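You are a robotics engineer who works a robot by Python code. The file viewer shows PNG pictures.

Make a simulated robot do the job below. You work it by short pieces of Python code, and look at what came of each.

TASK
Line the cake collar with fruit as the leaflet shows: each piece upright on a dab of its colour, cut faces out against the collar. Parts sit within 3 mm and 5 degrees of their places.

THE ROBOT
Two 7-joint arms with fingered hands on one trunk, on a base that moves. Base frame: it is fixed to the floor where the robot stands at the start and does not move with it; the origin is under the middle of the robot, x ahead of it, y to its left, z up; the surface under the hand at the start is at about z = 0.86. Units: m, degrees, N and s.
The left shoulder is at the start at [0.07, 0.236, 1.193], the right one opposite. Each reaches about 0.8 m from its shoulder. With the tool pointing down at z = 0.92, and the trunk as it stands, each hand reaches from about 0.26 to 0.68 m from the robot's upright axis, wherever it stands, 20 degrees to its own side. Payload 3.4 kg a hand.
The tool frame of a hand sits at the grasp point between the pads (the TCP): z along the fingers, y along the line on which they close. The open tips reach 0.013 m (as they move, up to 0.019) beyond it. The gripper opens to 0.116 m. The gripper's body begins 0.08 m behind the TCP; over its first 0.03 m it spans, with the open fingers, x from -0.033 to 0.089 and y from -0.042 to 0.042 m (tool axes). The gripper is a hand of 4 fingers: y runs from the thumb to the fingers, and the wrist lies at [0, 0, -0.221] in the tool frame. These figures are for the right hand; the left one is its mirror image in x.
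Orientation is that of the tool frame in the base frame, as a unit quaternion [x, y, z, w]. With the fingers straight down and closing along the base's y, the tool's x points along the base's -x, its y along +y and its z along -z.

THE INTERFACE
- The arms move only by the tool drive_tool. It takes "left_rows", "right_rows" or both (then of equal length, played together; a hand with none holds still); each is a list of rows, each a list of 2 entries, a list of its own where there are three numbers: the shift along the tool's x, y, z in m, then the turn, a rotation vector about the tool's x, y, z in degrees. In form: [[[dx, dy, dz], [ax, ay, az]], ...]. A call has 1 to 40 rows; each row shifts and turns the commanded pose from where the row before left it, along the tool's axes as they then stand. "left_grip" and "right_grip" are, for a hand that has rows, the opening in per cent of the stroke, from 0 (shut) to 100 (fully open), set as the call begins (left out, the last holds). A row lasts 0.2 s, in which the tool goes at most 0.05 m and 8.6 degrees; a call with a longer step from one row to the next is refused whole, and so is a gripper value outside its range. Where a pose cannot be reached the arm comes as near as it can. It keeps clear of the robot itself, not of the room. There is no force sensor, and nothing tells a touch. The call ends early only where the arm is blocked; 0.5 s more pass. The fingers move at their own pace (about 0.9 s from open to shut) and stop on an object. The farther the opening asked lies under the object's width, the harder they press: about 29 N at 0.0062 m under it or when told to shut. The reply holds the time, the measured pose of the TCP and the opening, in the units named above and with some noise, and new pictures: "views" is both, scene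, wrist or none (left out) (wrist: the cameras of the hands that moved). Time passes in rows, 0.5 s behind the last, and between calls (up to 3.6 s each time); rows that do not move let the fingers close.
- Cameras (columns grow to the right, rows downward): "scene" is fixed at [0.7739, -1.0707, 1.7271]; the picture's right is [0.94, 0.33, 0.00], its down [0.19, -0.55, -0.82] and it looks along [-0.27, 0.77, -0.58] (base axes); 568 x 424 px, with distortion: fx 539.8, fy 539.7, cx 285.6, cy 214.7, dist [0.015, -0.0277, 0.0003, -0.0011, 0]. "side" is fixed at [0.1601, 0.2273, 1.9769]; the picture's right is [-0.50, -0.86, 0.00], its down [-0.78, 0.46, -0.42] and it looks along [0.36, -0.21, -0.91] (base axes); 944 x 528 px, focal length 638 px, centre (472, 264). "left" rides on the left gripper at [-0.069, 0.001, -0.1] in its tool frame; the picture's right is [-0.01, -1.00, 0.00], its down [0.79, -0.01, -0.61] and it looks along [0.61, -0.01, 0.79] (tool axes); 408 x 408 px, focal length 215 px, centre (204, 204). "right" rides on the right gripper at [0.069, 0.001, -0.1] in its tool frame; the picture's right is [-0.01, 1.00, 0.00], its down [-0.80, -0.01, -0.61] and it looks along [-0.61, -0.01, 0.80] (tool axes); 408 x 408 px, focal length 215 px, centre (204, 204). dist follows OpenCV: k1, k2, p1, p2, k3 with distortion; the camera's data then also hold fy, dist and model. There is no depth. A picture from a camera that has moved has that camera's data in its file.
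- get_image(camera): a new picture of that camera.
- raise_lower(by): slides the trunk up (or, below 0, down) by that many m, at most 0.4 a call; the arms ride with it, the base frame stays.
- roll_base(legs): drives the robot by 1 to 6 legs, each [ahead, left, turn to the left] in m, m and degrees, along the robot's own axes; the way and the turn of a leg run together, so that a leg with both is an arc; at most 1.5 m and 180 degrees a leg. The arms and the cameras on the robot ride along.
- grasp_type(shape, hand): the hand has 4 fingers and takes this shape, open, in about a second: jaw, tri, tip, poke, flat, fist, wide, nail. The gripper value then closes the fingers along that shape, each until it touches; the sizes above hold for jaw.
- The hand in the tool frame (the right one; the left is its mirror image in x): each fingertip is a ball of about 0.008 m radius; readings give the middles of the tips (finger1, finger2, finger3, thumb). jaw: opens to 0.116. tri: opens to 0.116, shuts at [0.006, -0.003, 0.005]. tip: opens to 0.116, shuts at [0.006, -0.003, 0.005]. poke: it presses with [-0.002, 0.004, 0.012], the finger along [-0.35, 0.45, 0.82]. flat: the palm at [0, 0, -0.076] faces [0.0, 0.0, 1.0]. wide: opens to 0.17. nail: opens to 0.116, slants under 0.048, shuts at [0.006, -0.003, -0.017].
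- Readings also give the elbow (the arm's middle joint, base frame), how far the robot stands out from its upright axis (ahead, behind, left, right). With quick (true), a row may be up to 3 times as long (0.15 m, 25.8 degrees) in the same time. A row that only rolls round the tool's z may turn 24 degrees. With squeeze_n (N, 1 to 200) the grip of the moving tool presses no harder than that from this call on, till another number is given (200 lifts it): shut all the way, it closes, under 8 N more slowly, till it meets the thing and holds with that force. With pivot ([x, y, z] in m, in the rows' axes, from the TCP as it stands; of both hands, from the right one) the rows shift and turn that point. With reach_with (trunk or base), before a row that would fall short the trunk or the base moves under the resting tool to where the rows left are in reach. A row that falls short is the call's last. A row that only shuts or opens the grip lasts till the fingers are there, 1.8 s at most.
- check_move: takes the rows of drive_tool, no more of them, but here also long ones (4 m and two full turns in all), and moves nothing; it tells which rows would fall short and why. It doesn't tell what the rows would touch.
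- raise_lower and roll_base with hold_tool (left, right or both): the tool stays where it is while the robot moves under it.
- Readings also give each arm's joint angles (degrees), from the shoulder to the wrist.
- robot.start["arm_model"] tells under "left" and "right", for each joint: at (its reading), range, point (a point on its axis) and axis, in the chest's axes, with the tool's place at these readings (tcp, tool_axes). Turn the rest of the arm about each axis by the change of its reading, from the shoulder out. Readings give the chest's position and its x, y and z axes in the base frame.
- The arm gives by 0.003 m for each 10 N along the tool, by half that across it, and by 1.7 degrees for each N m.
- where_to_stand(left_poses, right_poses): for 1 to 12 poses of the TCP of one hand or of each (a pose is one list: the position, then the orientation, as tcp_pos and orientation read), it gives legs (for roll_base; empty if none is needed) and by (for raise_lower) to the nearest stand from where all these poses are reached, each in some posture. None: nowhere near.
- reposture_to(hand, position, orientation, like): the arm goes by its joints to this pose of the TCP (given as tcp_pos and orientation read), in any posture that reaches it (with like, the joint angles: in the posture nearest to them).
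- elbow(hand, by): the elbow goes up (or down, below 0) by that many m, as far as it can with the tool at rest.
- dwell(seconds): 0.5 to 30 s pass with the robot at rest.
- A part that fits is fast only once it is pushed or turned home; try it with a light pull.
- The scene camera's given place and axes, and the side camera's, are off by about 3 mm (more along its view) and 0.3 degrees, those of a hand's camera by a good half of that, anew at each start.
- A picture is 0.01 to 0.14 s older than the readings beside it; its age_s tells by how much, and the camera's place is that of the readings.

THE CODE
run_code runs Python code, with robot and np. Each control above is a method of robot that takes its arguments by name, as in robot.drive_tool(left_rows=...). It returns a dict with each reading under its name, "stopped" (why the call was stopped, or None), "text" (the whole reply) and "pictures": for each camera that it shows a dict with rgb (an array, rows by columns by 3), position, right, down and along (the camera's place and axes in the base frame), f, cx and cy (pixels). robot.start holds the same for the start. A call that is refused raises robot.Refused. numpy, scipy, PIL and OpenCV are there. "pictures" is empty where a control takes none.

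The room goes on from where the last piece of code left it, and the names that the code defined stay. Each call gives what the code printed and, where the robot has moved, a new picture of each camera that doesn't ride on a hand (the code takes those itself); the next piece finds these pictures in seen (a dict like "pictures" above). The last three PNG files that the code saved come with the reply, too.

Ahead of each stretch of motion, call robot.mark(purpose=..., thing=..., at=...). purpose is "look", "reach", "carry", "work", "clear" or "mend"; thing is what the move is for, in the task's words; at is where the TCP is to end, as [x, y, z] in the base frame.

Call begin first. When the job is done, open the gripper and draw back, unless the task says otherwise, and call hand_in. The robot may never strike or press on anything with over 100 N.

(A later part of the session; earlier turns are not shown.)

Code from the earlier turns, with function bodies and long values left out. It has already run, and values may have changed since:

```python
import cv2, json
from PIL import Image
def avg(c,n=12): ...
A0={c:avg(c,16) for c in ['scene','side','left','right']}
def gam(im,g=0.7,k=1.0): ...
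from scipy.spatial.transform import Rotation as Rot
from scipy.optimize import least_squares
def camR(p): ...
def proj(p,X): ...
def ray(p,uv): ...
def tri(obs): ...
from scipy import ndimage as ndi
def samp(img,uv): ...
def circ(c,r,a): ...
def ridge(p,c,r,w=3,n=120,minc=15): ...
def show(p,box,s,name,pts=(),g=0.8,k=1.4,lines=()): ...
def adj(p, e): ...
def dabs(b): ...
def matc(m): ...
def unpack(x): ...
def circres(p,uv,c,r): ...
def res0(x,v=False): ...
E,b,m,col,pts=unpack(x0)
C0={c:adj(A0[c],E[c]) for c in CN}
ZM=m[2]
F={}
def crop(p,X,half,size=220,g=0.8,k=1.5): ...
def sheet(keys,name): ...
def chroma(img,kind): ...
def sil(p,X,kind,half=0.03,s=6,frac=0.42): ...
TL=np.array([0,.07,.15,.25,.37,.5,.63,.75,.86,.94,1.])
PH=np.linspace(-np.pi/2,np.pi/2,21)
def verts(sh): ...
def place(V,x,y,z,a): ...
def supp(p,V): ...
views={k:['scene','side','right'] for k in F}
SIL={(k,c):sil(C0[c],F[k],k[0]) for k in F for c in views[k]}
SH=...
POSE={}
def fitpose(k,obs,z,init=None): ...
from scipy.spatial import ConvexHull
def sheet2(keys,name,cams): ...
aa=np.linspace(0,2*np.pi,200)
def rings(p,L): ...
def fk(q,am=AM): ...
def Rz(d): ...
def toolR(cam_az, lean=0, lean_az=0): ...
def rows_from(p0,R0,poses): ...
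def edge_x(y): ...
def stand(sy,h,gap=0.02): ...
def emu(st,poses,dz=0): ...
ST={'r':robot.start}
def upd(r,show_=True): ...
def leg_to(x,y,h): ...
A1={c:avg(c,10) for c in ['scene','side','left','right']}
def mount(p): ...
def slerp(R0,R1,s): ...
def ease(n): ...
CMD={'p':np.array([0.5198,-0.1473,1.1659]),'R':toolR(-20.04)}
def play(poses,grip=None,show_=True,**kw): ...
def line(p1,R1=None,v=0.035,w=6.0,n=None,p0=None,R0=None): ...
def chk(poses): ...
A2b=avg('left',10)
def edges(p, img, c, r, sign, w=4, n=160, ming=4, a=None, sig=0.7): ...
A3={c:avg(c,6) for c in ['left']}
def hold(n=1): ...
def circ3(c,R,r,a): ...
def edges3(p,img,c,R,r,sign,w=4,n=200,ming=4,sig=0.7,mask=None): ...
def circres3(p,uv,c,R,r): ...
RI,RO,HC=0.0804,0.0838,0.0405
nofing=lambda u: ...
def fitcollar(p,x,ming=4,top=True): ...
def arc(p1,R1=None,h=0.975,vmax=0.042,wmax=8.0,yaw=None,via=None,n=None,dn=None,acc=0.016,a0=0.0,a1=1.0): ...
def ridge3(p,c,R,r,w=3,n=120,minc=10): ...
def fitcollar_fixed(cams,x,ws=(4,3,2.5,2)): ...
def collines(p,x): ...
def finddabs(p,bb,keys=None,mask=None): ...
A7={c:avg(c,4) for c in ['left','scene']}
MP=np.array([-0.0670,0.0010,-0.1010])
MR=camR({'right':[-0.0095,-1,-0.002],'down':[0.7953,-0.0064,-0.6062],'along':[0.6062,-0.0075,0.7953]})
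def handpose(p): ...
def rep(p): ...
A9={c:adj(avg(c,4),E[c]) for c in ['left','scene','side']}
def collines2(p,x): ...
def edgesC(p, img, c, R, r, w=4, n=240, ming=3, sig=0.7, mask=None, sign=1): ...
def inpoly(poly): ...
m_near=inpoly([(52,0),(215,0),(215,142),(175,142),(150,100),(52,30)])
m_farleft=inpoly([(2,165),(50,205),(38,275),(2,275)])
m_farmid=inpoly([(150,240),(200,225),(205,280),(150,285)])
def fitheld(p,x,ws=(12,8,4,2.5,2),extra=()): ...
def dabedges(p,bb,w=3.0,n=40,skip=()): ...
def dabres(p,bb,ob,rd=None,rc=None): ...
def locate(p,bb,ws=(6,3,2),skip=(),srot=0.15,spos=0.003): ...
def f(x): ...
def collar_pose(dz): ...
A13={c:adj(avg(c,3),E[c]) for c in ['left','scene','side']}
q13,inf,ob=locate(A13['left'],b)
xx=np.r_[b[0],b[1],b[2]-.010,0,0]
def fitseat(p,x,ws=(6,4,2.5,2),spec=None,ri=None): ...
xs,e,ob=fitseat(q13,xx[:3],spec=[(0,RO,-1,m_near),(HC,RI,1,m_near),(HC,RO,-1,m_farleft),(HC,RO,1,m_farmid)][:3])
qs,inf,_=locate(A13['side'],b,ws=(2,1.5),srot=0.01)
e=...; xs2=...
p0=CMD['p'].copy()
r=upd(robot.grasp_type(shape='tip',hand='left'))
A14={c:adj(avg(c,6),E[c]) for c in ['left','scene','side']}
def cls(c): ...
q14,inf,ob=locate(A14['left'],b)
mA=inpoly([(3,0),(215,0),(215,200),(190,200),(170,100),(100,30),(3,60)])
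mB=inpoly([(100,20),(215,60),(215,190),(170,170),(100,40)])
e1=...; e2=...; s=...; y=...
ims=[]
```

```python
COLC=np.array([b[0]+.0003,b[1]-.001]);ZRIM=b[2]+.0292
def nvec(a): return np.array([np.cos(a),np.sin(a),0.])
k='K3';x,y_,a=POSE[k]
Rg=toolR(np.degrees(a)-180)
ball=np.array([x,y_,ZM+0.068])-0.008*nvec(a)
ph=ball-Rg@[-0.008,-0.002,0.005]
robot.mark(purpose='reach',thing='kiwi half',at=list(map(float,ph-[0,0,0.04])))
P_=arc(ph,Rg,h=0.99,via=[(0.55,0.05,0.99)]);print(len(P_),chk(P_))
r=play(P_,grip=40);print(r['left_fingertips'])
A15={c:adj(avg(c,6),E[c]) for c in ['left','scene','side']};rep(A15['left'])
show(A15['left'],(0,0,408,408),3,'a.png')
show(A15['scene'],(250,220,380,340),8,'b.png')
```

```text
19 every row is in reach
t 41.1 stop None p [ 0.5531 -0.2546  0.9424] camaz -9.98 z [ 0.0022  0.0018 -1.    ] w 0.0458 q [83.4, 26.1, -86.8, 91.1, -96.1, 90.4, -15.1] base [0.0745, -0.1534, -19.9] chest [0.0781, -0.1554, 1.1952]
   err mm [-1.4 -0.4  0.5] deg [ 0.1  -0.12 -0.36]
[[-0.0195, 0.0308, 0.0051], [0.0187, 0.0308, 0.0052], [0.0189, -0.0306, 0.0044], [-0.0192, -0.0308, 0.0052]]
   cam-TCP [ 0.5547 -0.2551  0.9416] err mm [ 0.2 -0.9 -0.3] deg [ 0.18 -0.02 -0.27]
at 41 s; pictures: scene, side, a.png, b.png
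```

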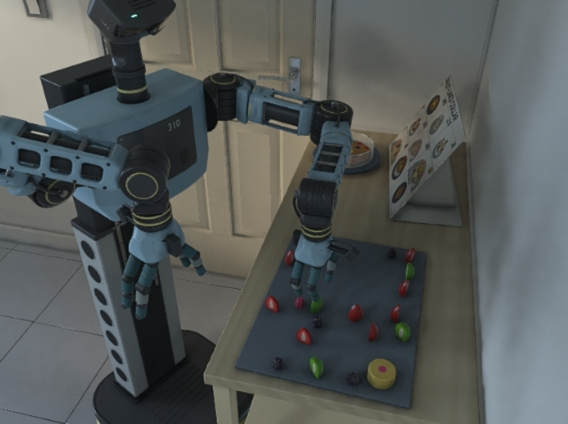

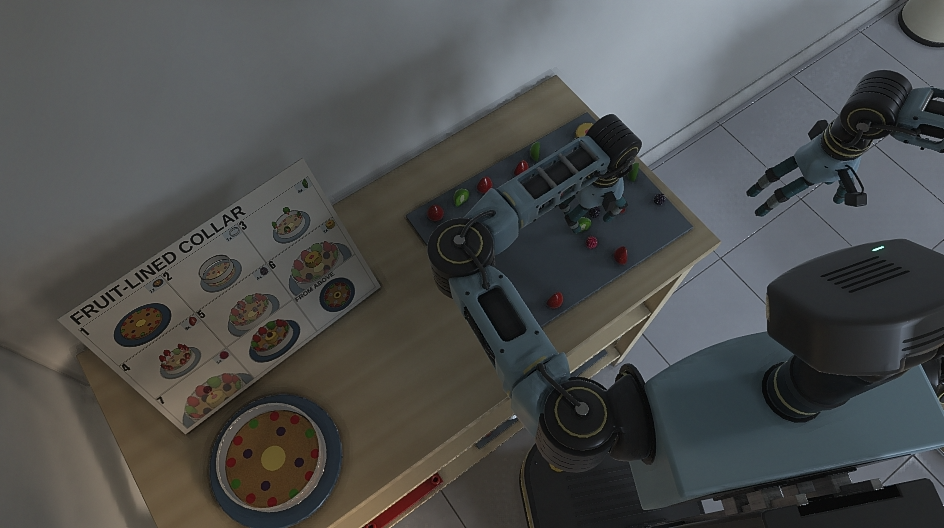

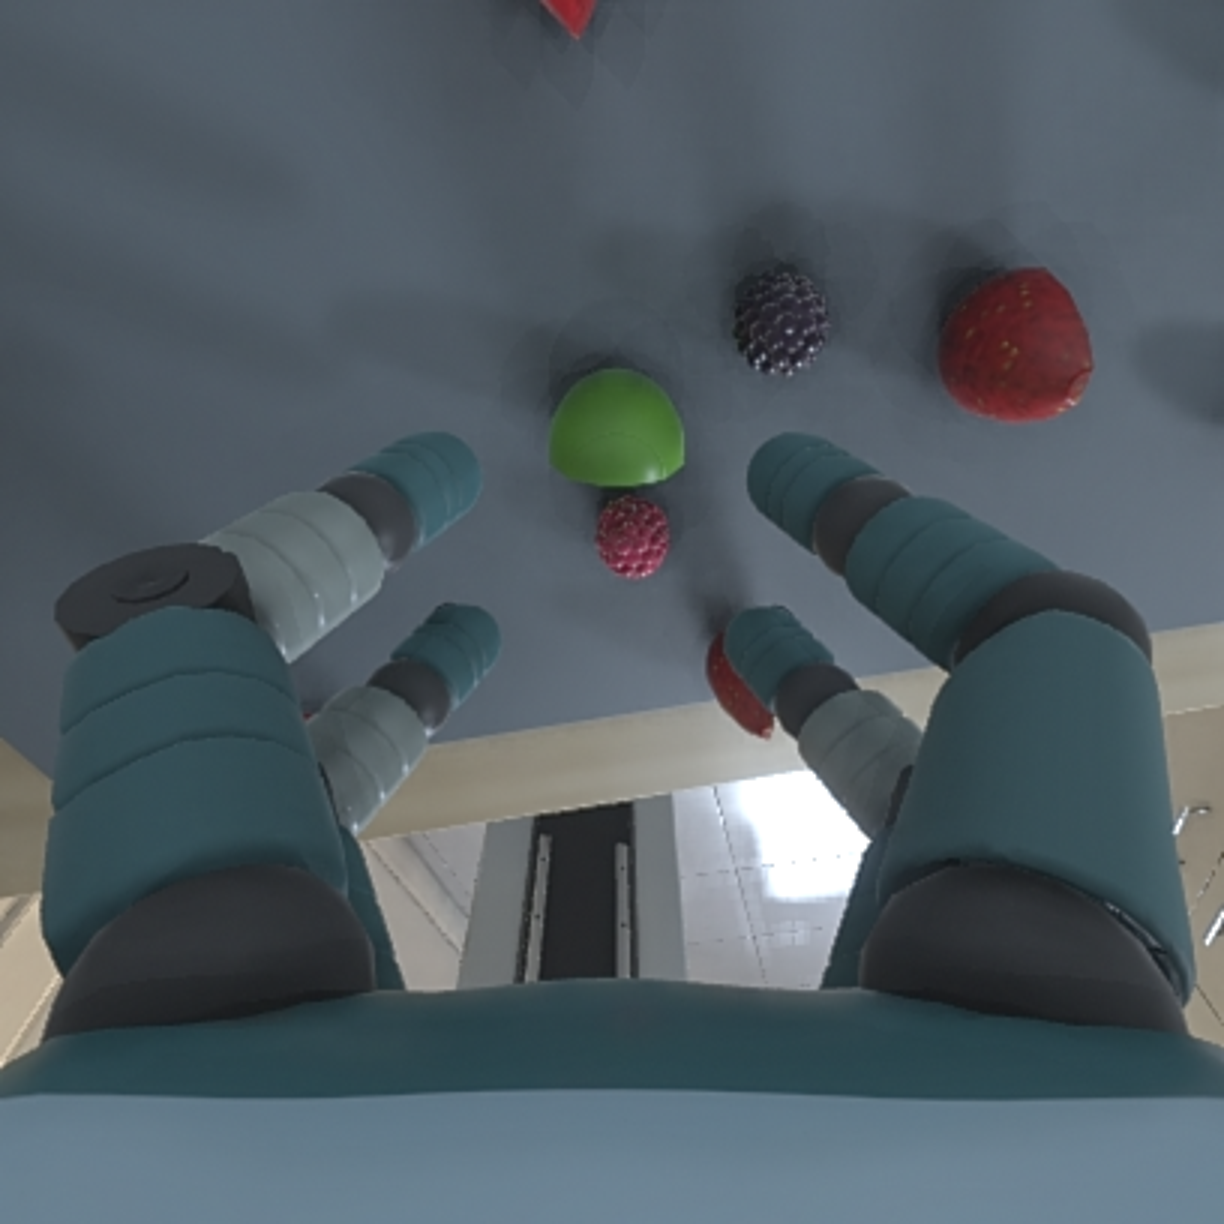

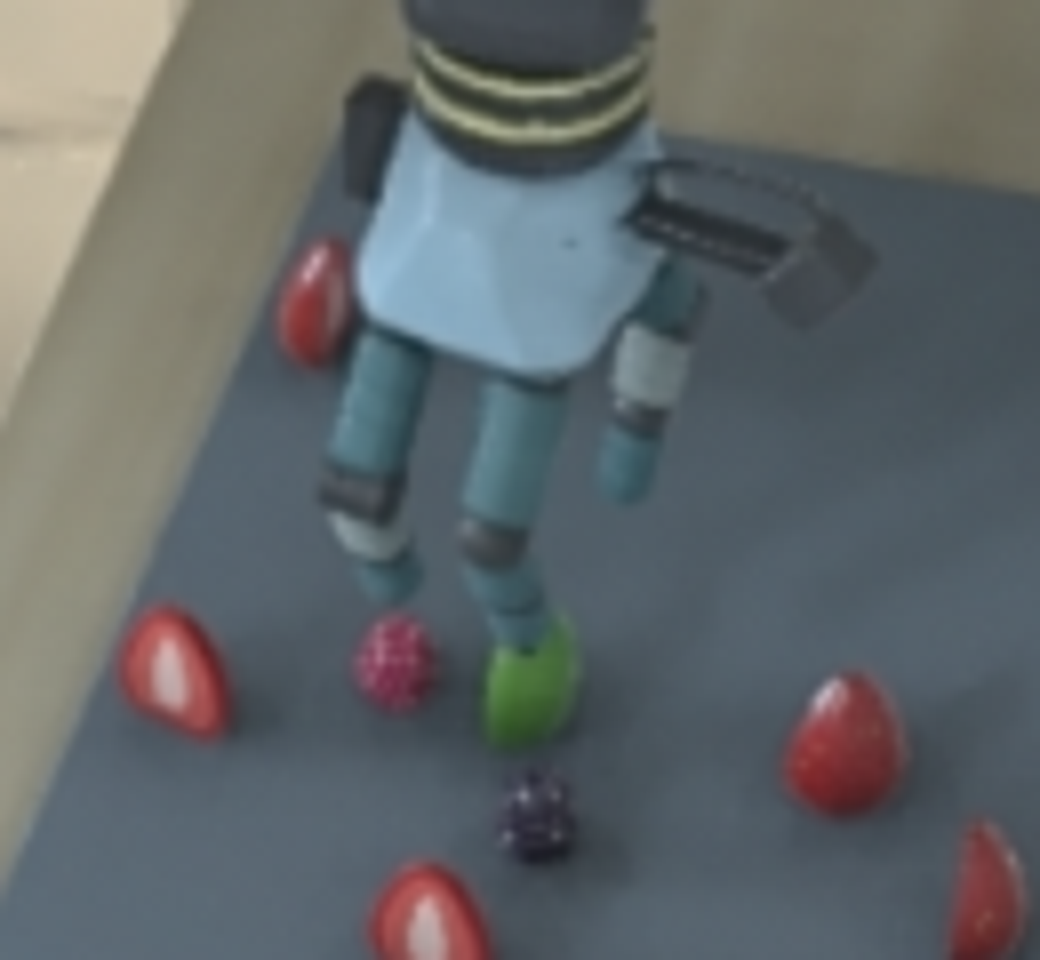

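```python
def toolcam(p,mp=None,mr=None):
    mr=MR if mr is None else mr
    q=dict(p);q['position']=MP.copy() if mp is None else mp;q['right'],q['down'],q['along']=mr;return q
def ballring(p,c,r,a):
    d=c-p['position'];L=np.linalg.norm(d);d=d/L;u=np.array(p['right'])-d*(d@p['right']);u/=np.linalg.norm(u);v=np.cross(d,u)
    return proj(p,c-d*r*r/L+r*np.sqrt(1-r*r/L/L)*(np.cos(a)[:,None]*u+np.sin(a)[:,None]*v))
def balledges(p,c,r,a,w=3):
    img=ndi.gaussian_filter(p['f32'],(.5,.5,0));u=ballring(p,c,r,a);nn=u-proj(p,c);nn/=np.linalg.norm(nn,axis=1,keepdims=True)
    s=np.arange(-w,w+.01,.1)
    pr=np.stack([ndi.map_coordinates(img[...,j],[u[:,1,None]+nn[:,1,None]*s-.5,u[:,0,None]+nn[:,0,None]*s-.5],order=3,mode='nearest') for j in range(3)],-1)
    d=np.gradient(pr[...,0],s,axis=1);k=d.argmax(1);ok=(k>1)&(k<len(s)-2)&(d.max(1)>2.5)
    return (u+nn*s[k][:,None])[ok]
def ballres(p,uv,c,r):
    d=ray(p,uv);v=c-p['position'];L=np.linalg.norm(v);return (np.arccos(np.clip(d@v/L,-1,1))-np.arcsin(r/L))*p['f']
def capang(side,w):  # side +1: finger at +y (picture's left)
    a=np.radians(np.linspace(-115,25,24) if w<0.08 else np.linspace(-125,-15,24))
    return a if side>0 else np.pi-a
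sets=[(A15['left'],0.0308,.046),(A7['left'],0.0227,.03),(A0['left'],0.066,.116),(A14['left'],0.0638,.115)]
y=np.r_[MP,0.0078,[s_[1] for s_ in sets]]
for w in (4,3,2):
    OB=[]
    for i,(p,h,op) in enumerate(sets):
        for sx in (-1,1):
            for sy in (-1,1):
                c=np.array([sx*.019,sy*y[4+i],.005]);OB.append((i,sx,sy,balledges(toolcam(p,y[:3]),c,y[3],capang(sy,op),w)))
    def f(y):
        return np.concatenate([ballres(toolcam(sets[i][0],y[:3]),uv,np.array([sx*.019,sy*y[4+i],.005]),y[3]) for i,sx,sy,uv in OB if len(uv)]+[(y[4:]-[s_[1] for s_ in sets])/0.0003])
    s=least_squares(f,y,loss='soft_l1',f_scale=.3,x_scale=.001);y=s.x
print(y*1000,np.sqrt(np.mean(s.fun**2)));YT=y.copy()
pc=toolcam(A15['left'],y[:3])
show(pc,(110,110,300,250),7,'a.png',pts=[np.concatenate([o[3] for o in OB if o[0]==0])],lines=[ballring(pc,np.array([sx*.019,sy*y[4],.005]),y[3],aa) for sx in(-1,1) for sy in(-1,1)])
print('adj mount',adj(toolcam(A15['left']),E['left'])['position']*1000)
```

```text
[ -69.0901    1.4625 -100.0807    7.7822   31.8501   23.3447   67.4028   64.3787] 0.6213391219157257
adj mount [ -67.6893    1.0097 -100.6952]
at 41 s; pictures: a.png
```

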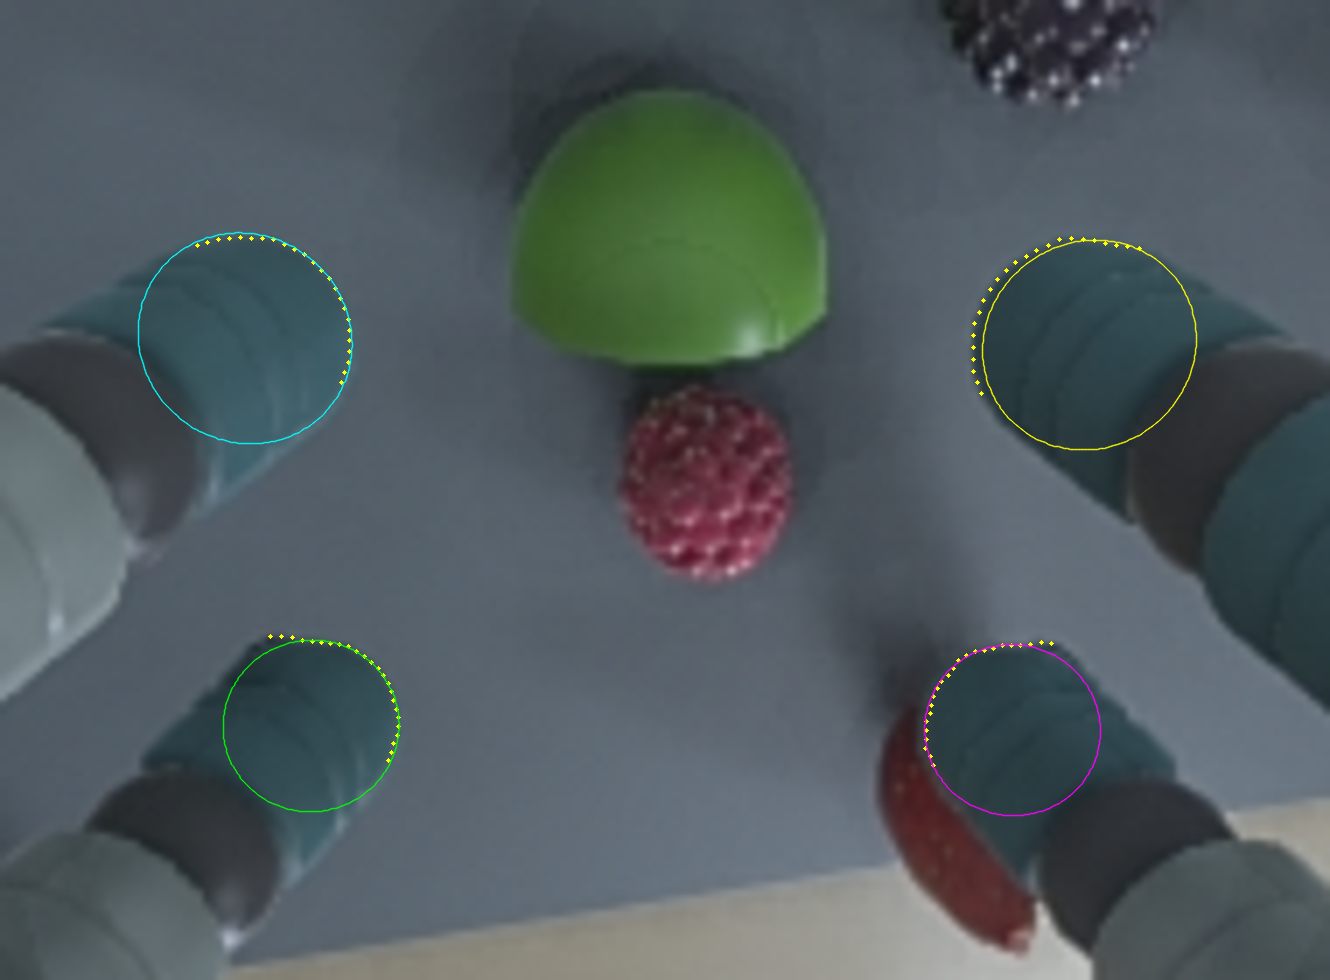

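```python
MRT=camR(adj(toolcam(A15['left']),np.r_[0,0,0,np.radians([.25,-.09,-.05])]))
y=np.r_[YT,0.0082]
def f(y):
    return np.concatenate([ballres(toolcam(sets[i][0],y[:3],MRT),uv,np.array([sx*.019,sy*y[4+i],.005]),y[8] if (sx,sy)==(-1,-1) else y[3]) for i,sx,sy,uv in OB if len(uv)]+[(y[4:8]-[s_[1] for s_ in sets])/0.0002])
s=least_squares(f,y,loss='soft_l1',f_scale=.3,x_scale=.001);print(s.x*1000,np.sqrt(np.mean(s.fun**2)));MPT=s.x[:3].copy()
def cmdcam(p,pose=None):
    t,R=(CMD['p'],CMD['R']) if pose is None else pose
    q=dict(p);q['position']=t+R@MPT;q['right'],q['down'],q['along']=MRT@R.T;return q
def truehand(q):
    R=camR(q).T@MRT; return q['position']-R@MPT,R
def place6(V,x):
    return V@(Rot.from_rotvec([x[4],x[5],0]).as_matrix()@Rot.from_euler('z',x[3]).as_matrix()).T+x[:3]
def hull2(p,V):
    uv=proj(p,V);h=ConvexHull(uv);return uv[h.vertices],h.equations
def fingermask(q,tips,grow=1.0):
    t,R=truehand(q);M=np.zeros((408*2,408*2),np.uint8)
    for tp in tips:
        tp=np.array(tp,float);sy=1 if (tp is not None and tp[3]>0) else -1;c=tp[:3]
        ky=0.040+0.30*(abs(c[1])-0.008)
        knee=np.array([c[0],sy*ky,-0.036]);base=np.array([c[0],sy*0.030,-0.085])
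        for A_,B_,r0,r1 in [(c,knee,.0086,.0125),(knee,base,.013,.013)]:
            for s_ in np.linspace(0,1,14):
                ring=ballring(q,t+R@(A_+(B_-A_)*s_),r0+(r1-r0)*s_,aa[::8]);cv2.fillConvexPoly(M,np.int32(ring*2),1)
    M[2*325:]=1
    if grow: M=ndi.binary_dilation(M,iterations=int(2*grow))
    return M
def tips_now():
    T=ST['r']['left_fingertips'];return [list(T[i])+[1 if i<2 else -1] for i in range(4)]
def fruitlike(c,kind):
    R,G,B=c[...,0],c[...,1],c[...,2];S_=R+G+B+12
    return (R-G)/S_ if kind=='S' else (G-0.5*(R+B))/S_
def outline(p,V,kind,w,mask=None,step=1.5,inthr=None):
    H_,eq=hull2(p,V);Hc=np.r_[H_,H_[:1]];S_=np.r_[0,np.cumsum(np.linalg.norm(np.diff(Hc,axis=0),axis=1))]
    ss=np.arange(0,S_[-1],step);at=lambda s:np.c_[np.interp(s%S_[-1],S_,Hc[:,0]),np.interp(s%S_[-1],S_,Hc[:,1])]
    u=at(ss);t=at(ss+1)-at(ss-1);t/=np.linalg.norm(t,axis=1,keepdims=True);nn=np.c_[t[:,1],-t[:,0]]
    nn*=np.sign((nn*(u-H_.mean(0))).sum(1))[:,None]
    s=np.arange(-w-2.5,w+2.51,.1);xx=u[:,0,None]+nn[:,0,None]*s;yy=u[:,1,None]+nn[:,1,None]*s
    pr=np.stack([ndi.map_coordinates(p['f32'][...,j],[yy-.5,xx-.5],order=1,mode='nearest') for j in range(3)],-1)
    L=ndi.gaussian_filter1d(fruitlike(pr,kind),4,axis=1);d=-np.gradient(L,s,axis=1);out=[];Hh,Ww=p['f32'].shape[:2]
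    thr=inthr or (0.2 if kind=='S' else 0.13)
    for i in range(len(u)):
        if xx[i].min()<1 or yy[i].min()<1 or xx[i].max()>Ww-1 or yy[i].max()>Hh-1: continue
        j=25+d[i,25:-25].argmax()
        if j<=25 or j>=len(s)-26: continue
        li,lo=L[i,j-22],L[i,j+22]
        if li<thr or li-lo<0.1 or lo>0.6*li: continue
        if mask is not None and mask[np.int32(yy[i,j-15:j+16]*2),np.int32(xx[i,j-15:j+16]*2)].any(): continue
        a_,b_=pr[i,j-20],pr[i,j+20];ch=lambda c:(c[...,0]-c[...,1]) if kind=='S' else c[...,1]-.5*(c[...,0]+c[...,2])
        f_=(ch(pr[i,j-20:j+21])-ch(a_))/(ch(b_)-ch(a_)+1e-9);q=np.nonzero(f_>.5)[0]
        if len(q)==0 or q[0]==0: continue
        q=q[0];sv=s[j-20+q-1]+.1*(.5-f_[q-1])/(f_[q]-f_[q-1])
        out.append(u[i]+nn[i]*sv)
    return np.array(out).reshape(-1,2)
def hullres(p,V,uv):
    _,eq=hull2(p,V);return (uv@eq[:,:2].T+eq[:,2]).max(1)
VV={k:verts(SH[k]) for k in SH}
def fitfruit(p,kind,x0,sig,mask=None,ws=(6,3,2),xs=None):
    x0=np.array(x0,float);x=x0.copy() if xs is None else np.array(xs,float);sig=np.array(sig,float)
    for w in ws:
        uv=outline(p,place6(VV[kind],x),kind,w,mask)
        s=least_squares(lambda z:np.r_[hullres(p,place6(VV[kind],x0+z*sig),uv)/0.6,z],(x-x0)/sig,loss='soft_l1',diff_step=None);x=x0+s.x*sig
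    sd=np.sqrt(np.diag(np.linalg.inv(s.jac.T@s.jac)))*sig
    return x,np.sqrt(np.mean(s.fun[:-6]**2))*.6,uv,sd
def fmt(x): return '%s yaw %.1f tilt %s'%((x[:3]*1000).round(1),np.degrees(x[3])%360,np.degrees(x[4:]).round(1))
def fruitpic(p,kind,x,uv,half=0.033,size=640,extra=()):
    im,tf=crop(p,x[:3]+[0,0,.02]-.006*nvec(x[3]),half,size);W=place6(VV[kind],x)
    cv2.polylines(im,[np.int32(tf(hull2(p,W)[0]))],True,(255,255,0),1,cv2.LINE_AA)
    U=tf(proj(p,W)).reshape(-1,len(PH),2);cv2.polylines(im,[np.int32(np.r_[U[:,0],U[::-1,-1]])],True,(0,255,255),1,cv2.LINE_AA)
    for q in tf(uv) if len(uv) else []: cv2.circle(im,(int(q[0]),int(q[1])),2,(255,0,255),-1)
    for L in extra: cv2.polylines(im,[np.int32(tf(L))],True,(255,255,255),1,cv2.LINE_AA)
    return im
q15=cmdcam(A15['left']);M15=fingermask(q15,tips_now())
SIG_UP=[.01,.01,.001,.3,.002,.002]
xk,e,uv,sd=fitfruit(q15,'K',[*POSE['K3'][:2],ZM,POSE['K3'][2],0,0],SIG_UP,M15);print(fmt(xk),e,fmt(sd),POSE['K3'])
xs5,e,uv5,sd=fitfruit(q15,'S',[*POSE['S5'][:2],ZM,POSE['S5'][2],0,0],SIG_UP,M15);print(fmt(xs5),e,fmt(sd),POSE['S5'])
Image.fromarray(np.hstack([fruitpic(q15,'K',xk,uv),fruitpic(q15,'S',xs5,uv5,.04)])).save('a.png')
im=gam(q15['f32'],.8,1.4);im=cv2.resize(im,(816,816));im[M15>0,0]=150;Image.fromarray(im).save('b.png')
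```

```text
[ -68.525     1.1878 -100.3591    7.7145   31.7453   23.2269   67.3166   64.2674    7.6397] 0.6957613083120945
[ 556.9 -255.2  866.3] yaw 169.1 tilt [-0.  -0.1] 0.41262794947129455 [0.2 0.1 0.6] yaw 0.8 tilt [0.1 0.2] [ 0.5542 -0.2561  2.9737]
[ 563.2 -356.5  862.2] yaw 261.7 tilt [-0.  0.] 0.36411018169696646 [0.2 0.3 0.6] yaw 1.0 tilt [0.1 0.1] [ 0.5608 -0.3536  4.5362]
at 41 s; pictures: a.png, b.png
```

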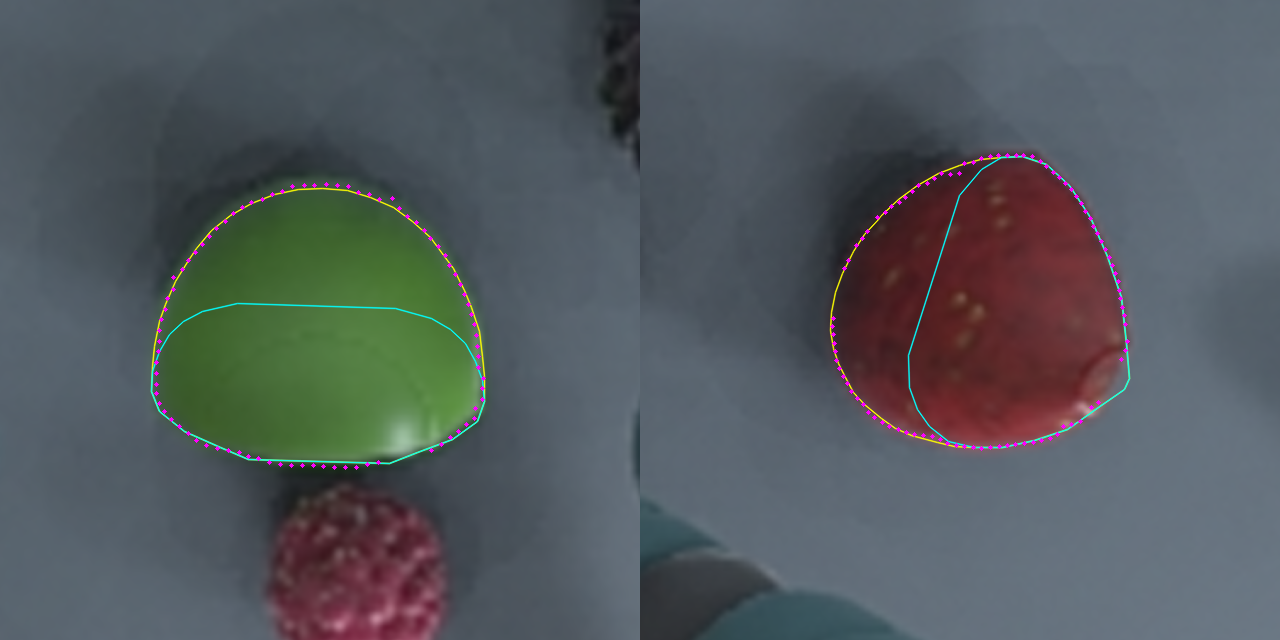

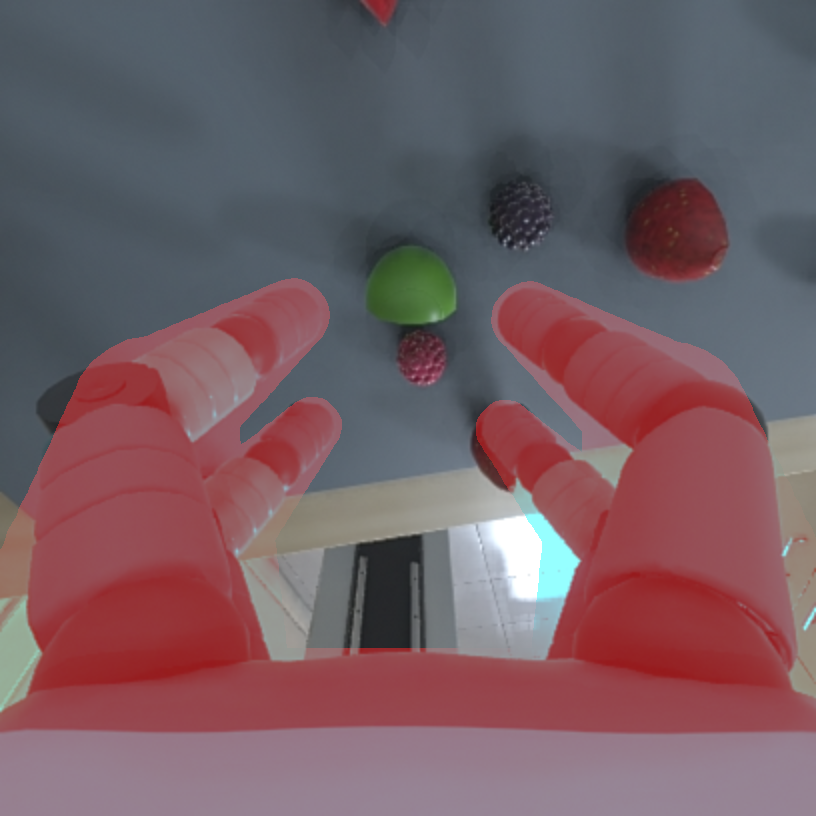

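```python
def givencam(p): return cmdcam(p,handpose(p))   # hand pose from the picture's own data, true mount
LV={'A15':(q15,M15),'A9':(cmdcam(A9['left'],(np.array([0.5077,-0.0089,0.9281]),toolR(-20))),None),'A2':(givencam(A2b),None),'A1':(givencam(A1['left']),None),'A0':(givencam(A0['left']),None),'A5':(givencam(A3['left']),None)}
USE={'S':[('A15','S5'),('A9','S6'),('A2','S6'),('A1','S6'),('A1','S7'),('A0','S6'),('A5','S6')],'K':[('A15','K3'),('A1','K3')]}
views['S0']=['side'];SIL['S7','side']=sil(adj(A1['side'],E['side']),F['S7'],'S');views['S7']=['scene','right','side']
def refit(kind,iters=2):
    ks=[k for k in F if k[0]==kind and k!='S0'];vs=sorted(set(v for v,k in USE[kind]))
    x=np.r_[SH[kind][0],SH[kind][2:],0,0,0,np.concatenate([POSE[k][:3] for k in ks]),np.zeros(3*len(vs))];o1=15;o2=15+3*len(ks)
    def parts(x):
        V=verts(np.r_[x[0],1,x[1:12]]);W={k:place(V,x[o1+3*i],x[o1+3*i+1],ZM,x[o1+3*i+2]) for i,k in enumerate(ks)}
        cams={v:dict(LV[v][0],position=LV[v][0]['position']+x[o2+3*i:o2+3*i+3]) for i,v in enumerate(vs)};return W,cams
    for it in range(iters):
        W,cams=parts(x);ob=[(v,k,outline(cams[v],W[k],kind,4 if it==0 else 2,LV[v][1],step=1)) for v,k in USE[kind]]
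        def f(x):
            W,cams=parts(x);o=[hullres(cams[v],W[k],uv)/0.35 for v,k,uv in ob if len(uv)]
            for k in ks:
                for c in views[k]: o.append((supp(C0[c],W[k])+x[12+['scene','side','right'].index(c)]-SIL[k,c])/0.5)
            sl=np.diff(x[1:12])/np.diff(TL);o+=[np.diff(sl)*60,np.maximum(np.diff(sl),0)*3000,x[o2:]/np.tile([.0015,.0015,.0008],len(vs)),x[12:15]/.5]
            return np.concatenate(o)
        s=least_squares(f,x,loss='soft_l1',x_scale='jac',max_nfev=25);x=s.x
    print(kind,'H',x[0]*1000,'w',x[1:12]*1000,'bias',x[12:15],'cams',dict(zip(vs,(x[o2:].reshape(-1,3)*1000).round(1))))
    SH[kind]=np.r_[x[0],1,x[1:12]];VV[kind]=verts(SH[kind])
    for i,k in enumerate(ks): POSE[k]=x[o1+3*i:o1+3*i+3]
    W,cams=parts(x)
    return [fruitpic(cams[v],kind,np.r_[POSE[k][:2],ZM,POSE[k][2],0,0],uv,.035,420) for v,k,uv in ob]
ims=refit('S',3)+refit('K',3)
Image.fromarray(np.vstack([np.hstack(ims[i:i+3]) for i in (0,3,6)])).save('a.png')
for k in sorted(POSE): print(k,POSE[k][:2],round(np.degrees(POSE[k][2])%360,1))
```

```text
S H 43.560233981976204 w [ 9.6314 13.6095 15.2534 16.3886 15.7988 14.5406 12.2759  9.9488  6.616   2.8428  0.0137] bias [0.3711 0.2759 0.4485] cams {'A0': array([-1.4,  0.8,  1.1]), 'A1': array([-2.5,  0.4, -0.4]), 'A15': array([-4.1, -0.5, -0.2]), 'A2': array([1.4, 0.8, 4.6]), 'A5': array([-0.3, -0. ,  1.5]), 'A9': array([-3.2,  0.1,  0.3])}
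K H 41.33069677059674 w [ 7.6931 12.3453 14.4342 15.887  16.5595 16.5596 16.1262 14.9465 11.9306  7.9229  3.5473] bias [0.2434 0.1562 0.3068] cams {'A1': array([-2. ,  0.4,  0.4]), 'A15': array([-4.2, -0.7, -1. ])}
K0 [ 0.728  -0.0865] 189.9
K1 [ 0.7465 -0.2782] 236.6
K2 [ 0.604  -0.4211] 229.2
K3 [ 0.5544 -0.2562] 169.5
S0 [ 0.7304 -0.0267] 317.7
S1 [ 0.7368 -0.1421] 354.7
S2 [ 0.7318 -0.2258] 3.5
S3 [ 0.6857 -0.2938] 181.7
S4 [ 0.645  -0.2513] 131.3
S5 [ 0.5612 -0.3534] 259.4
S6 [ 0.4593 -0.1268] 358.0
S7 [ 0.4672 -0.2891] 257.3
at 41 s; pictures: a.png
```

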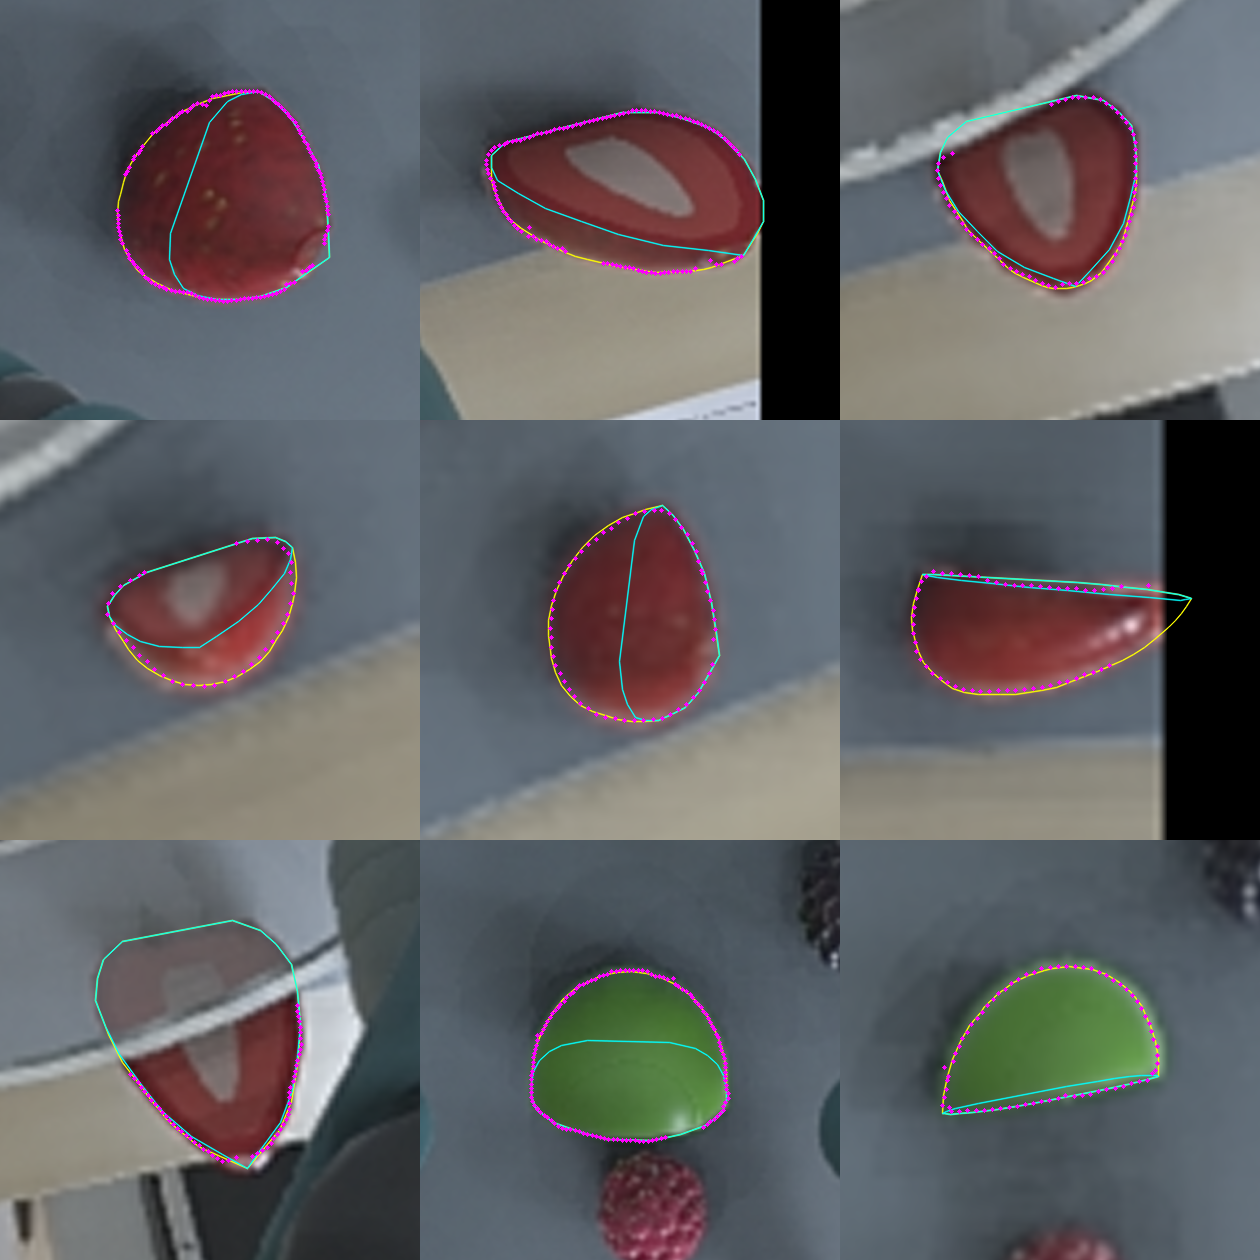

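```python
from scipy.interpolate import PchipInterpolator
def prof(kind):
    H=SH[kind][0]*1000;f=PchipInterpolator(TL*H,SH[kind][2:]*1000);z=np.linspace(0,H,400);return z,f(z)
def distprof(kind,rho,z):
    zz,w=prof(kind);d=np.hypot(w-rho,zz-z);i=d.argmin();return d[i],zz[i],w[i]
from scipy.optimize import brentq
def tgrasp(kind,zc,d,rb=8.0,op=1.5,RF=77.):
    rho=brentq(lambda r:distprof(kind,r,zc)[0]-rb,np.interp(zc,*prof(kind))+1,40);_,z0,w0=distprof(kind,rho,zc)
    t=np.sqrt(rho**2-d**2);slope=np.arcsin((zc-z0)/rb);phi=np.arcsin(d/rho);fr=np.degrees(np.arccos(np.cos(slope)*np.cos(phi)))
    cw=cn=99
    for s in np.linspace(0,30,31):
        tt=t+op+s*np.sin(np.radians(28));z=zc+s*np.cos(np.radians(28));r_=rb+s*0.05
        rr=np.hypot(RF-d,tt);cw=min(cw,np.hypot(max(80.25-rr,0),max(z-29.2,0))-r_)
        for nk in 'KS':
            cn=min(cn,distprof(nk,np.hypot(RF-d-RF*np.cos(np.pi/6),tt-RF*.5),z)[0]-r_)
    return t,np.degrees(slope),np.degrees(phi),fr,cw,cn
for kind,zs,ds in [('K',(22,26,29,32,34,36,38),(3,6,8,10,12,13)),('S',(32,34,35,36,37,38,40),(1,2,3,5))]:
    print(kind,'zc d : halfspan slope phi fric wall neigh')
    for zc in zs:
        print('  ',' | '.join('%d %d: %.1f %2.0f %2.0f F%2.0f w%.1f n%.1f'%(zc,d,*tgrasp(kind,zc,d)) for d in ds))
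show(adj(A3['left'],E['left']),(245,250,305,310),16,'a.png',g=.8,k=1.5)
```

```text
K zc d : halfspan slope phi fric wall neigh
   22 3: 24.3  3  7 F 7 w-7.9 n-8.8 | 22 6: 23.8  3 14 F14 w-5.0 n-8.9 | 22 8: 23.2  3 19 F19 w-3.0 n-8.9 | 22 10: 22.4  3 24 F24 w-0.9 n-8.9 | 22 12: 21.4  3 29 F29 w1.2 n-8.9 | 22 13: 20.8  3 32 F32 w2.3 n-8.8
   26 3: 24.0  7  7 F10 w-6.8 n-8.5 | 26 6: 23.4  7 14 F16 w-3.9 n-8.5 | 26 8: 22.8  7 19 F20 w-1.9 n-8.7 | 26 10: 22.0  7 24 F25 w0.2 n-8.6 | 26 12: 21.0  7 30 F30 w2.4 n-8.5 | 26 13: 20.4  7 33 F33 w3.5 n-8.5
   29 3: 23.6 11  7 F13 w-6.0 n-8.2 | 29 6: 23.0 11 15 F18 w-3.0 n-8.3 | 29 8: 22.4 11 20 F23 w-1.0 n-8.3 | 29 10: 21.5 11 25 F27 w1.1 n-8.3 | 29 12: 20.5 11 30 F32 w3.3 n-7.8 | 29 13: 19.9 11 33 F35 w4.4 n-7.1
   32 3: 22.8 16  7 F18 w-4.3 n-6.7 | 32 6: 22.2 16 15 F22 w-1.9 n-7.2 | 32 8: 21.6 16 20 F26 w-0.0 n-7.1 | 32 10: 20.7 16 26 F30 w2.1 n-6.5 | 32 12: 19.7 16 31 F35 w4.2 n-5.5 | 32 13: 19.0 16 34 F38 w5.3 n-4.8
   34 3: 22.2 21  8 F22 w-2.6 n-5.2 | 34 6: 21.5 21 16 F26 w-0.6 n-5.7 | 34 8: 20.9 21 21 F29 w1.1 n-5.5 | 34 10: 20.0 21 27 F33 w3.0 n-4.9 | 34 12: 18.9 21 32 F38 w5.0 n-3.8 | 34 13: 18.2 21 36 F40 w6.1 n-3.1
   36 3: 21.2 28  8 F29 w-0.6 n-3.4 | 36 6: 20.6 28 16 F32 w1.0 n-3.8 | 36 8: 19.9 28 22 F35 w2.5 n-3.5 | 36 10: 19.0 28 28 F39 w4.3 n-2.9 | 36 12: 17.8 28 34 F43 w6.2 n-1.8 | 36 13: 17.0 28 37 F46 w7.2 n-1.1
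   38 3: 20.0 35  9 F36 w1.4 n-1.3 | 38 6: 19.3 35 17 F39 w2.8 n-1.6 | 38 8: 18.5 35 23 F42 w4.2 n-1.3 | 38 10: 17.5 35 30 F45 w5.8 n-0.6 | 38 12: 16.2 35 36 F49 w7.6 n0.5 | 38 13: 15.4 35 40 F51 w8.6 n1.3
S zc d : halfspan slope phi fric wall neigh
   32 1: 19.0 23  3 F23 w-4.8 n-2.9 | 32 2: 18.9 23  6 F23 w-4.2 n-3.3 | 32 3: 18.8 23  9 F24 w-3.5 n-3.5 | 32 5: 18.4 23 15 F27 w-1.8 n-3.8
   34 1: 18.2 24  3 F24 w-2.9 n-1.3 | 34 2: 18.1 24  6 F24 w-2.5 n-1.6 | 34 3: 18.0 24  9 F25 w-1.9 n-1.9 | 34 5: 17.5 24 16 F28 w-0.5 n-2.1
   35 1: 17.7 26  3 F26 w-1.9 n-0.5 | 35 2: 17.6 26  6 F26 w-1.5 n-0.8 | 35 3: 17.5 26 10 F27 w-1.0 n-1.0 | 35 5: 17.0 26 16 F30 w0.3 n-1.2
   36 1: 17.2 27  3 F28 w-0.9 n0.4 | 36 2: 17.1 27  7 F28 w-0.6 n0.1 | 36 3: 17.0 27 10 F29 w-0.1 n-0.1 | 36 5: 16.5 27 17 F32 w1.1 n-0.2
   37 1: 16.7 29  3 F30 w0.1 n1.3 | 37 2: 16.6 29  7 F30 w0.4 n1.0 | 37 3: 16.4 29 10 F31 w0.8 n0.8 | 37 5: 15.9 29 17 F34 w1.9 n0.7
   38 1: 16.1 31  4 F31 w1.1 n2.3 | 38 2: 16.0 31  7 F32 w1.4 n2.0 | 38 3: 15.8 31 11 F33 w1.8 n1.8 | 38 5: 15.3 31 18 F36 w2.8 n1.8
   40 1: 14.7 35  4 F36 w3.1 n4.4 | 40 2: 14.6 35  8 F36 w3.4 n4.2 | 40 3: 14.5 35 12 F37 w3.7 n4.0 | 40 5: 13.9 35 20 F40 w4.7 n4.0
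at 41 s; pictures: a.png
```

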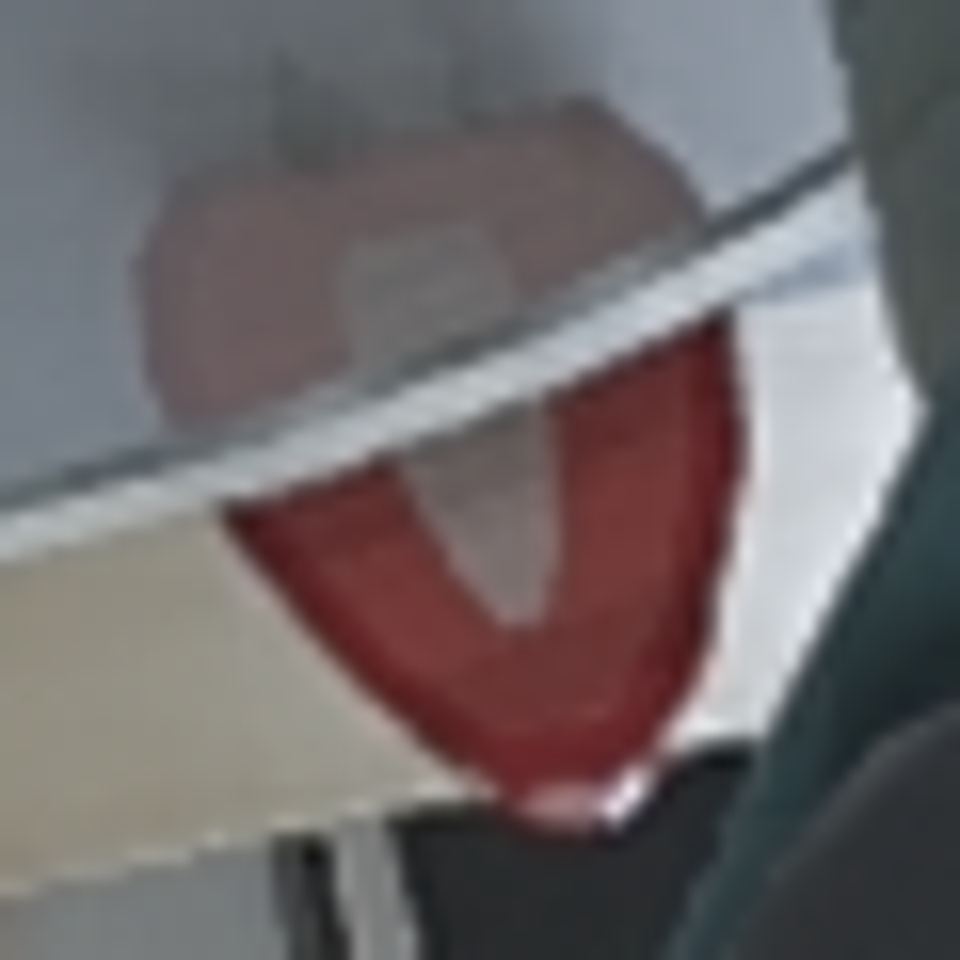

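```python
BALL=np.array([-0.019,0,0.005])
GR={'K':(0.033,0.009),'S':(0.038,0.002)}
def grasp_pose(x,kind,side=180,lean=0,h=0):
    zc,d=GR[kind];a=np.degrees(x[3]);R=toolR(a+side,lean,a+180)
    return x[:3]+[0,0,zc+h]-d*nvec(x[3])-R@BALL,R
xk,e,uv,sd=fitfruit(q15,'K',[*POSE['K3'][:2],ZM,POSE['K3'][2],0,0],SIG_UP,M15);print(fmt(xk),e,fmt(sd))
pg,Rg=grasp_pose(xk,'K');print(pg-CMD['p'])
robot.mark(purpose='reach',thing='kiwi half',at=list(map(float,pg)))
def drop(p1,R1,fr=(.3,.62,.86,1),lat=(.6,1,1,1)):
    p0,R0=CMD['p'],CMD['R'];return [(np.r_[p0[:2]+(p1[:2]-p0[:2])*l,p0[2]+(p1[2]-p0[2])*f_],slerp(R0,R1,l)) for f_,l in zip(fr,lat)]
r=play(drop(pg,Rg),grip=32);print(r['left_fingertips'])
A16=avg('left',4);rep(A16);q=cmdcam(A16)
x2,e,uv,sd=fitfruit(q,'K',xk,SIG_UP,fingermask(q,tips_now()));print(fmt(x2),e,fmt(sd))
def inhand(x,pose=None):
    t,R=(CMD['p'],CMD['R']) if pose is None else pose
    Rf=Rot.from_rotvec([x[4],x[5],0]).as_matrix()@Rot.from_euler('z',x[3]).as_matrix()
    v=Rf.T@(t+R@BALL-x[:3]);ya=Rf.T@R[:,1]
    return 'ball n,t,z %s  axis dev yaw %.1f roll %.1f  hand z in fruit %s'%((v*1000).round(1),np.degrees(np.arctan(ya[0]/ya[1])),np.degrees(np.arcsin(ya[2])),(Rf.T@R[:,2]).round(3))
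print(inhand(x2))
Image.fromarray(fruitpic(q,'K',x2,uv,.04,900)).save('a.png')
```

```text
[ 558.6 -255.5  869.9] yaw 169.6 tilt [-0. -0.] 0.19150722683633564 [0.2 0.1 0.5] yaw 0.7 tilt [0.1 0.1]
[-0.0058  0.0005 -0.034 ]
t 42.3 stop None p [ 0.5478 -0.2539  0.909 ] camaz -10.44 z [-0.0016  0.0042 -1.    ] w 0.0369 q [80.3, 26.1, -88.9, 91.3, -98.9, 87.2, -15.1] base [0.0745, -0.1534, -19.9] chest [0.0782, -0.1554, 1.1952]
   err mm [-1.  -0.2  1.1] deg [ 0.24  0.09 -0.04]
[[-0.0189, 0.0269, 0.0043], [0.0188, 0.0265, 0.0041], [0.019, -0.0261, 0.0045], [-0.0194, -0.0258, 0.0051]]
   cam-TCP [ 0.5487 -0.2536  0.908 ] err mm [-0.1  0.   0.1] deg [ 0.31  0.08 -0.01]
[ 558.2 -256.1  869.5] yaw 170.4 tilt [0. 0.] 0.22808555537970465 [0.1 0.1 0.3] yaw 0.7 tilt [0.1 0.1]
ball n,t,z [-9.2 -0.5 33.4]  axis dev yaw 0.8 roll 0.0  hand z in fruit [-0. -0. -1.]
at 42 s; pictures: scene, side, a.png
```

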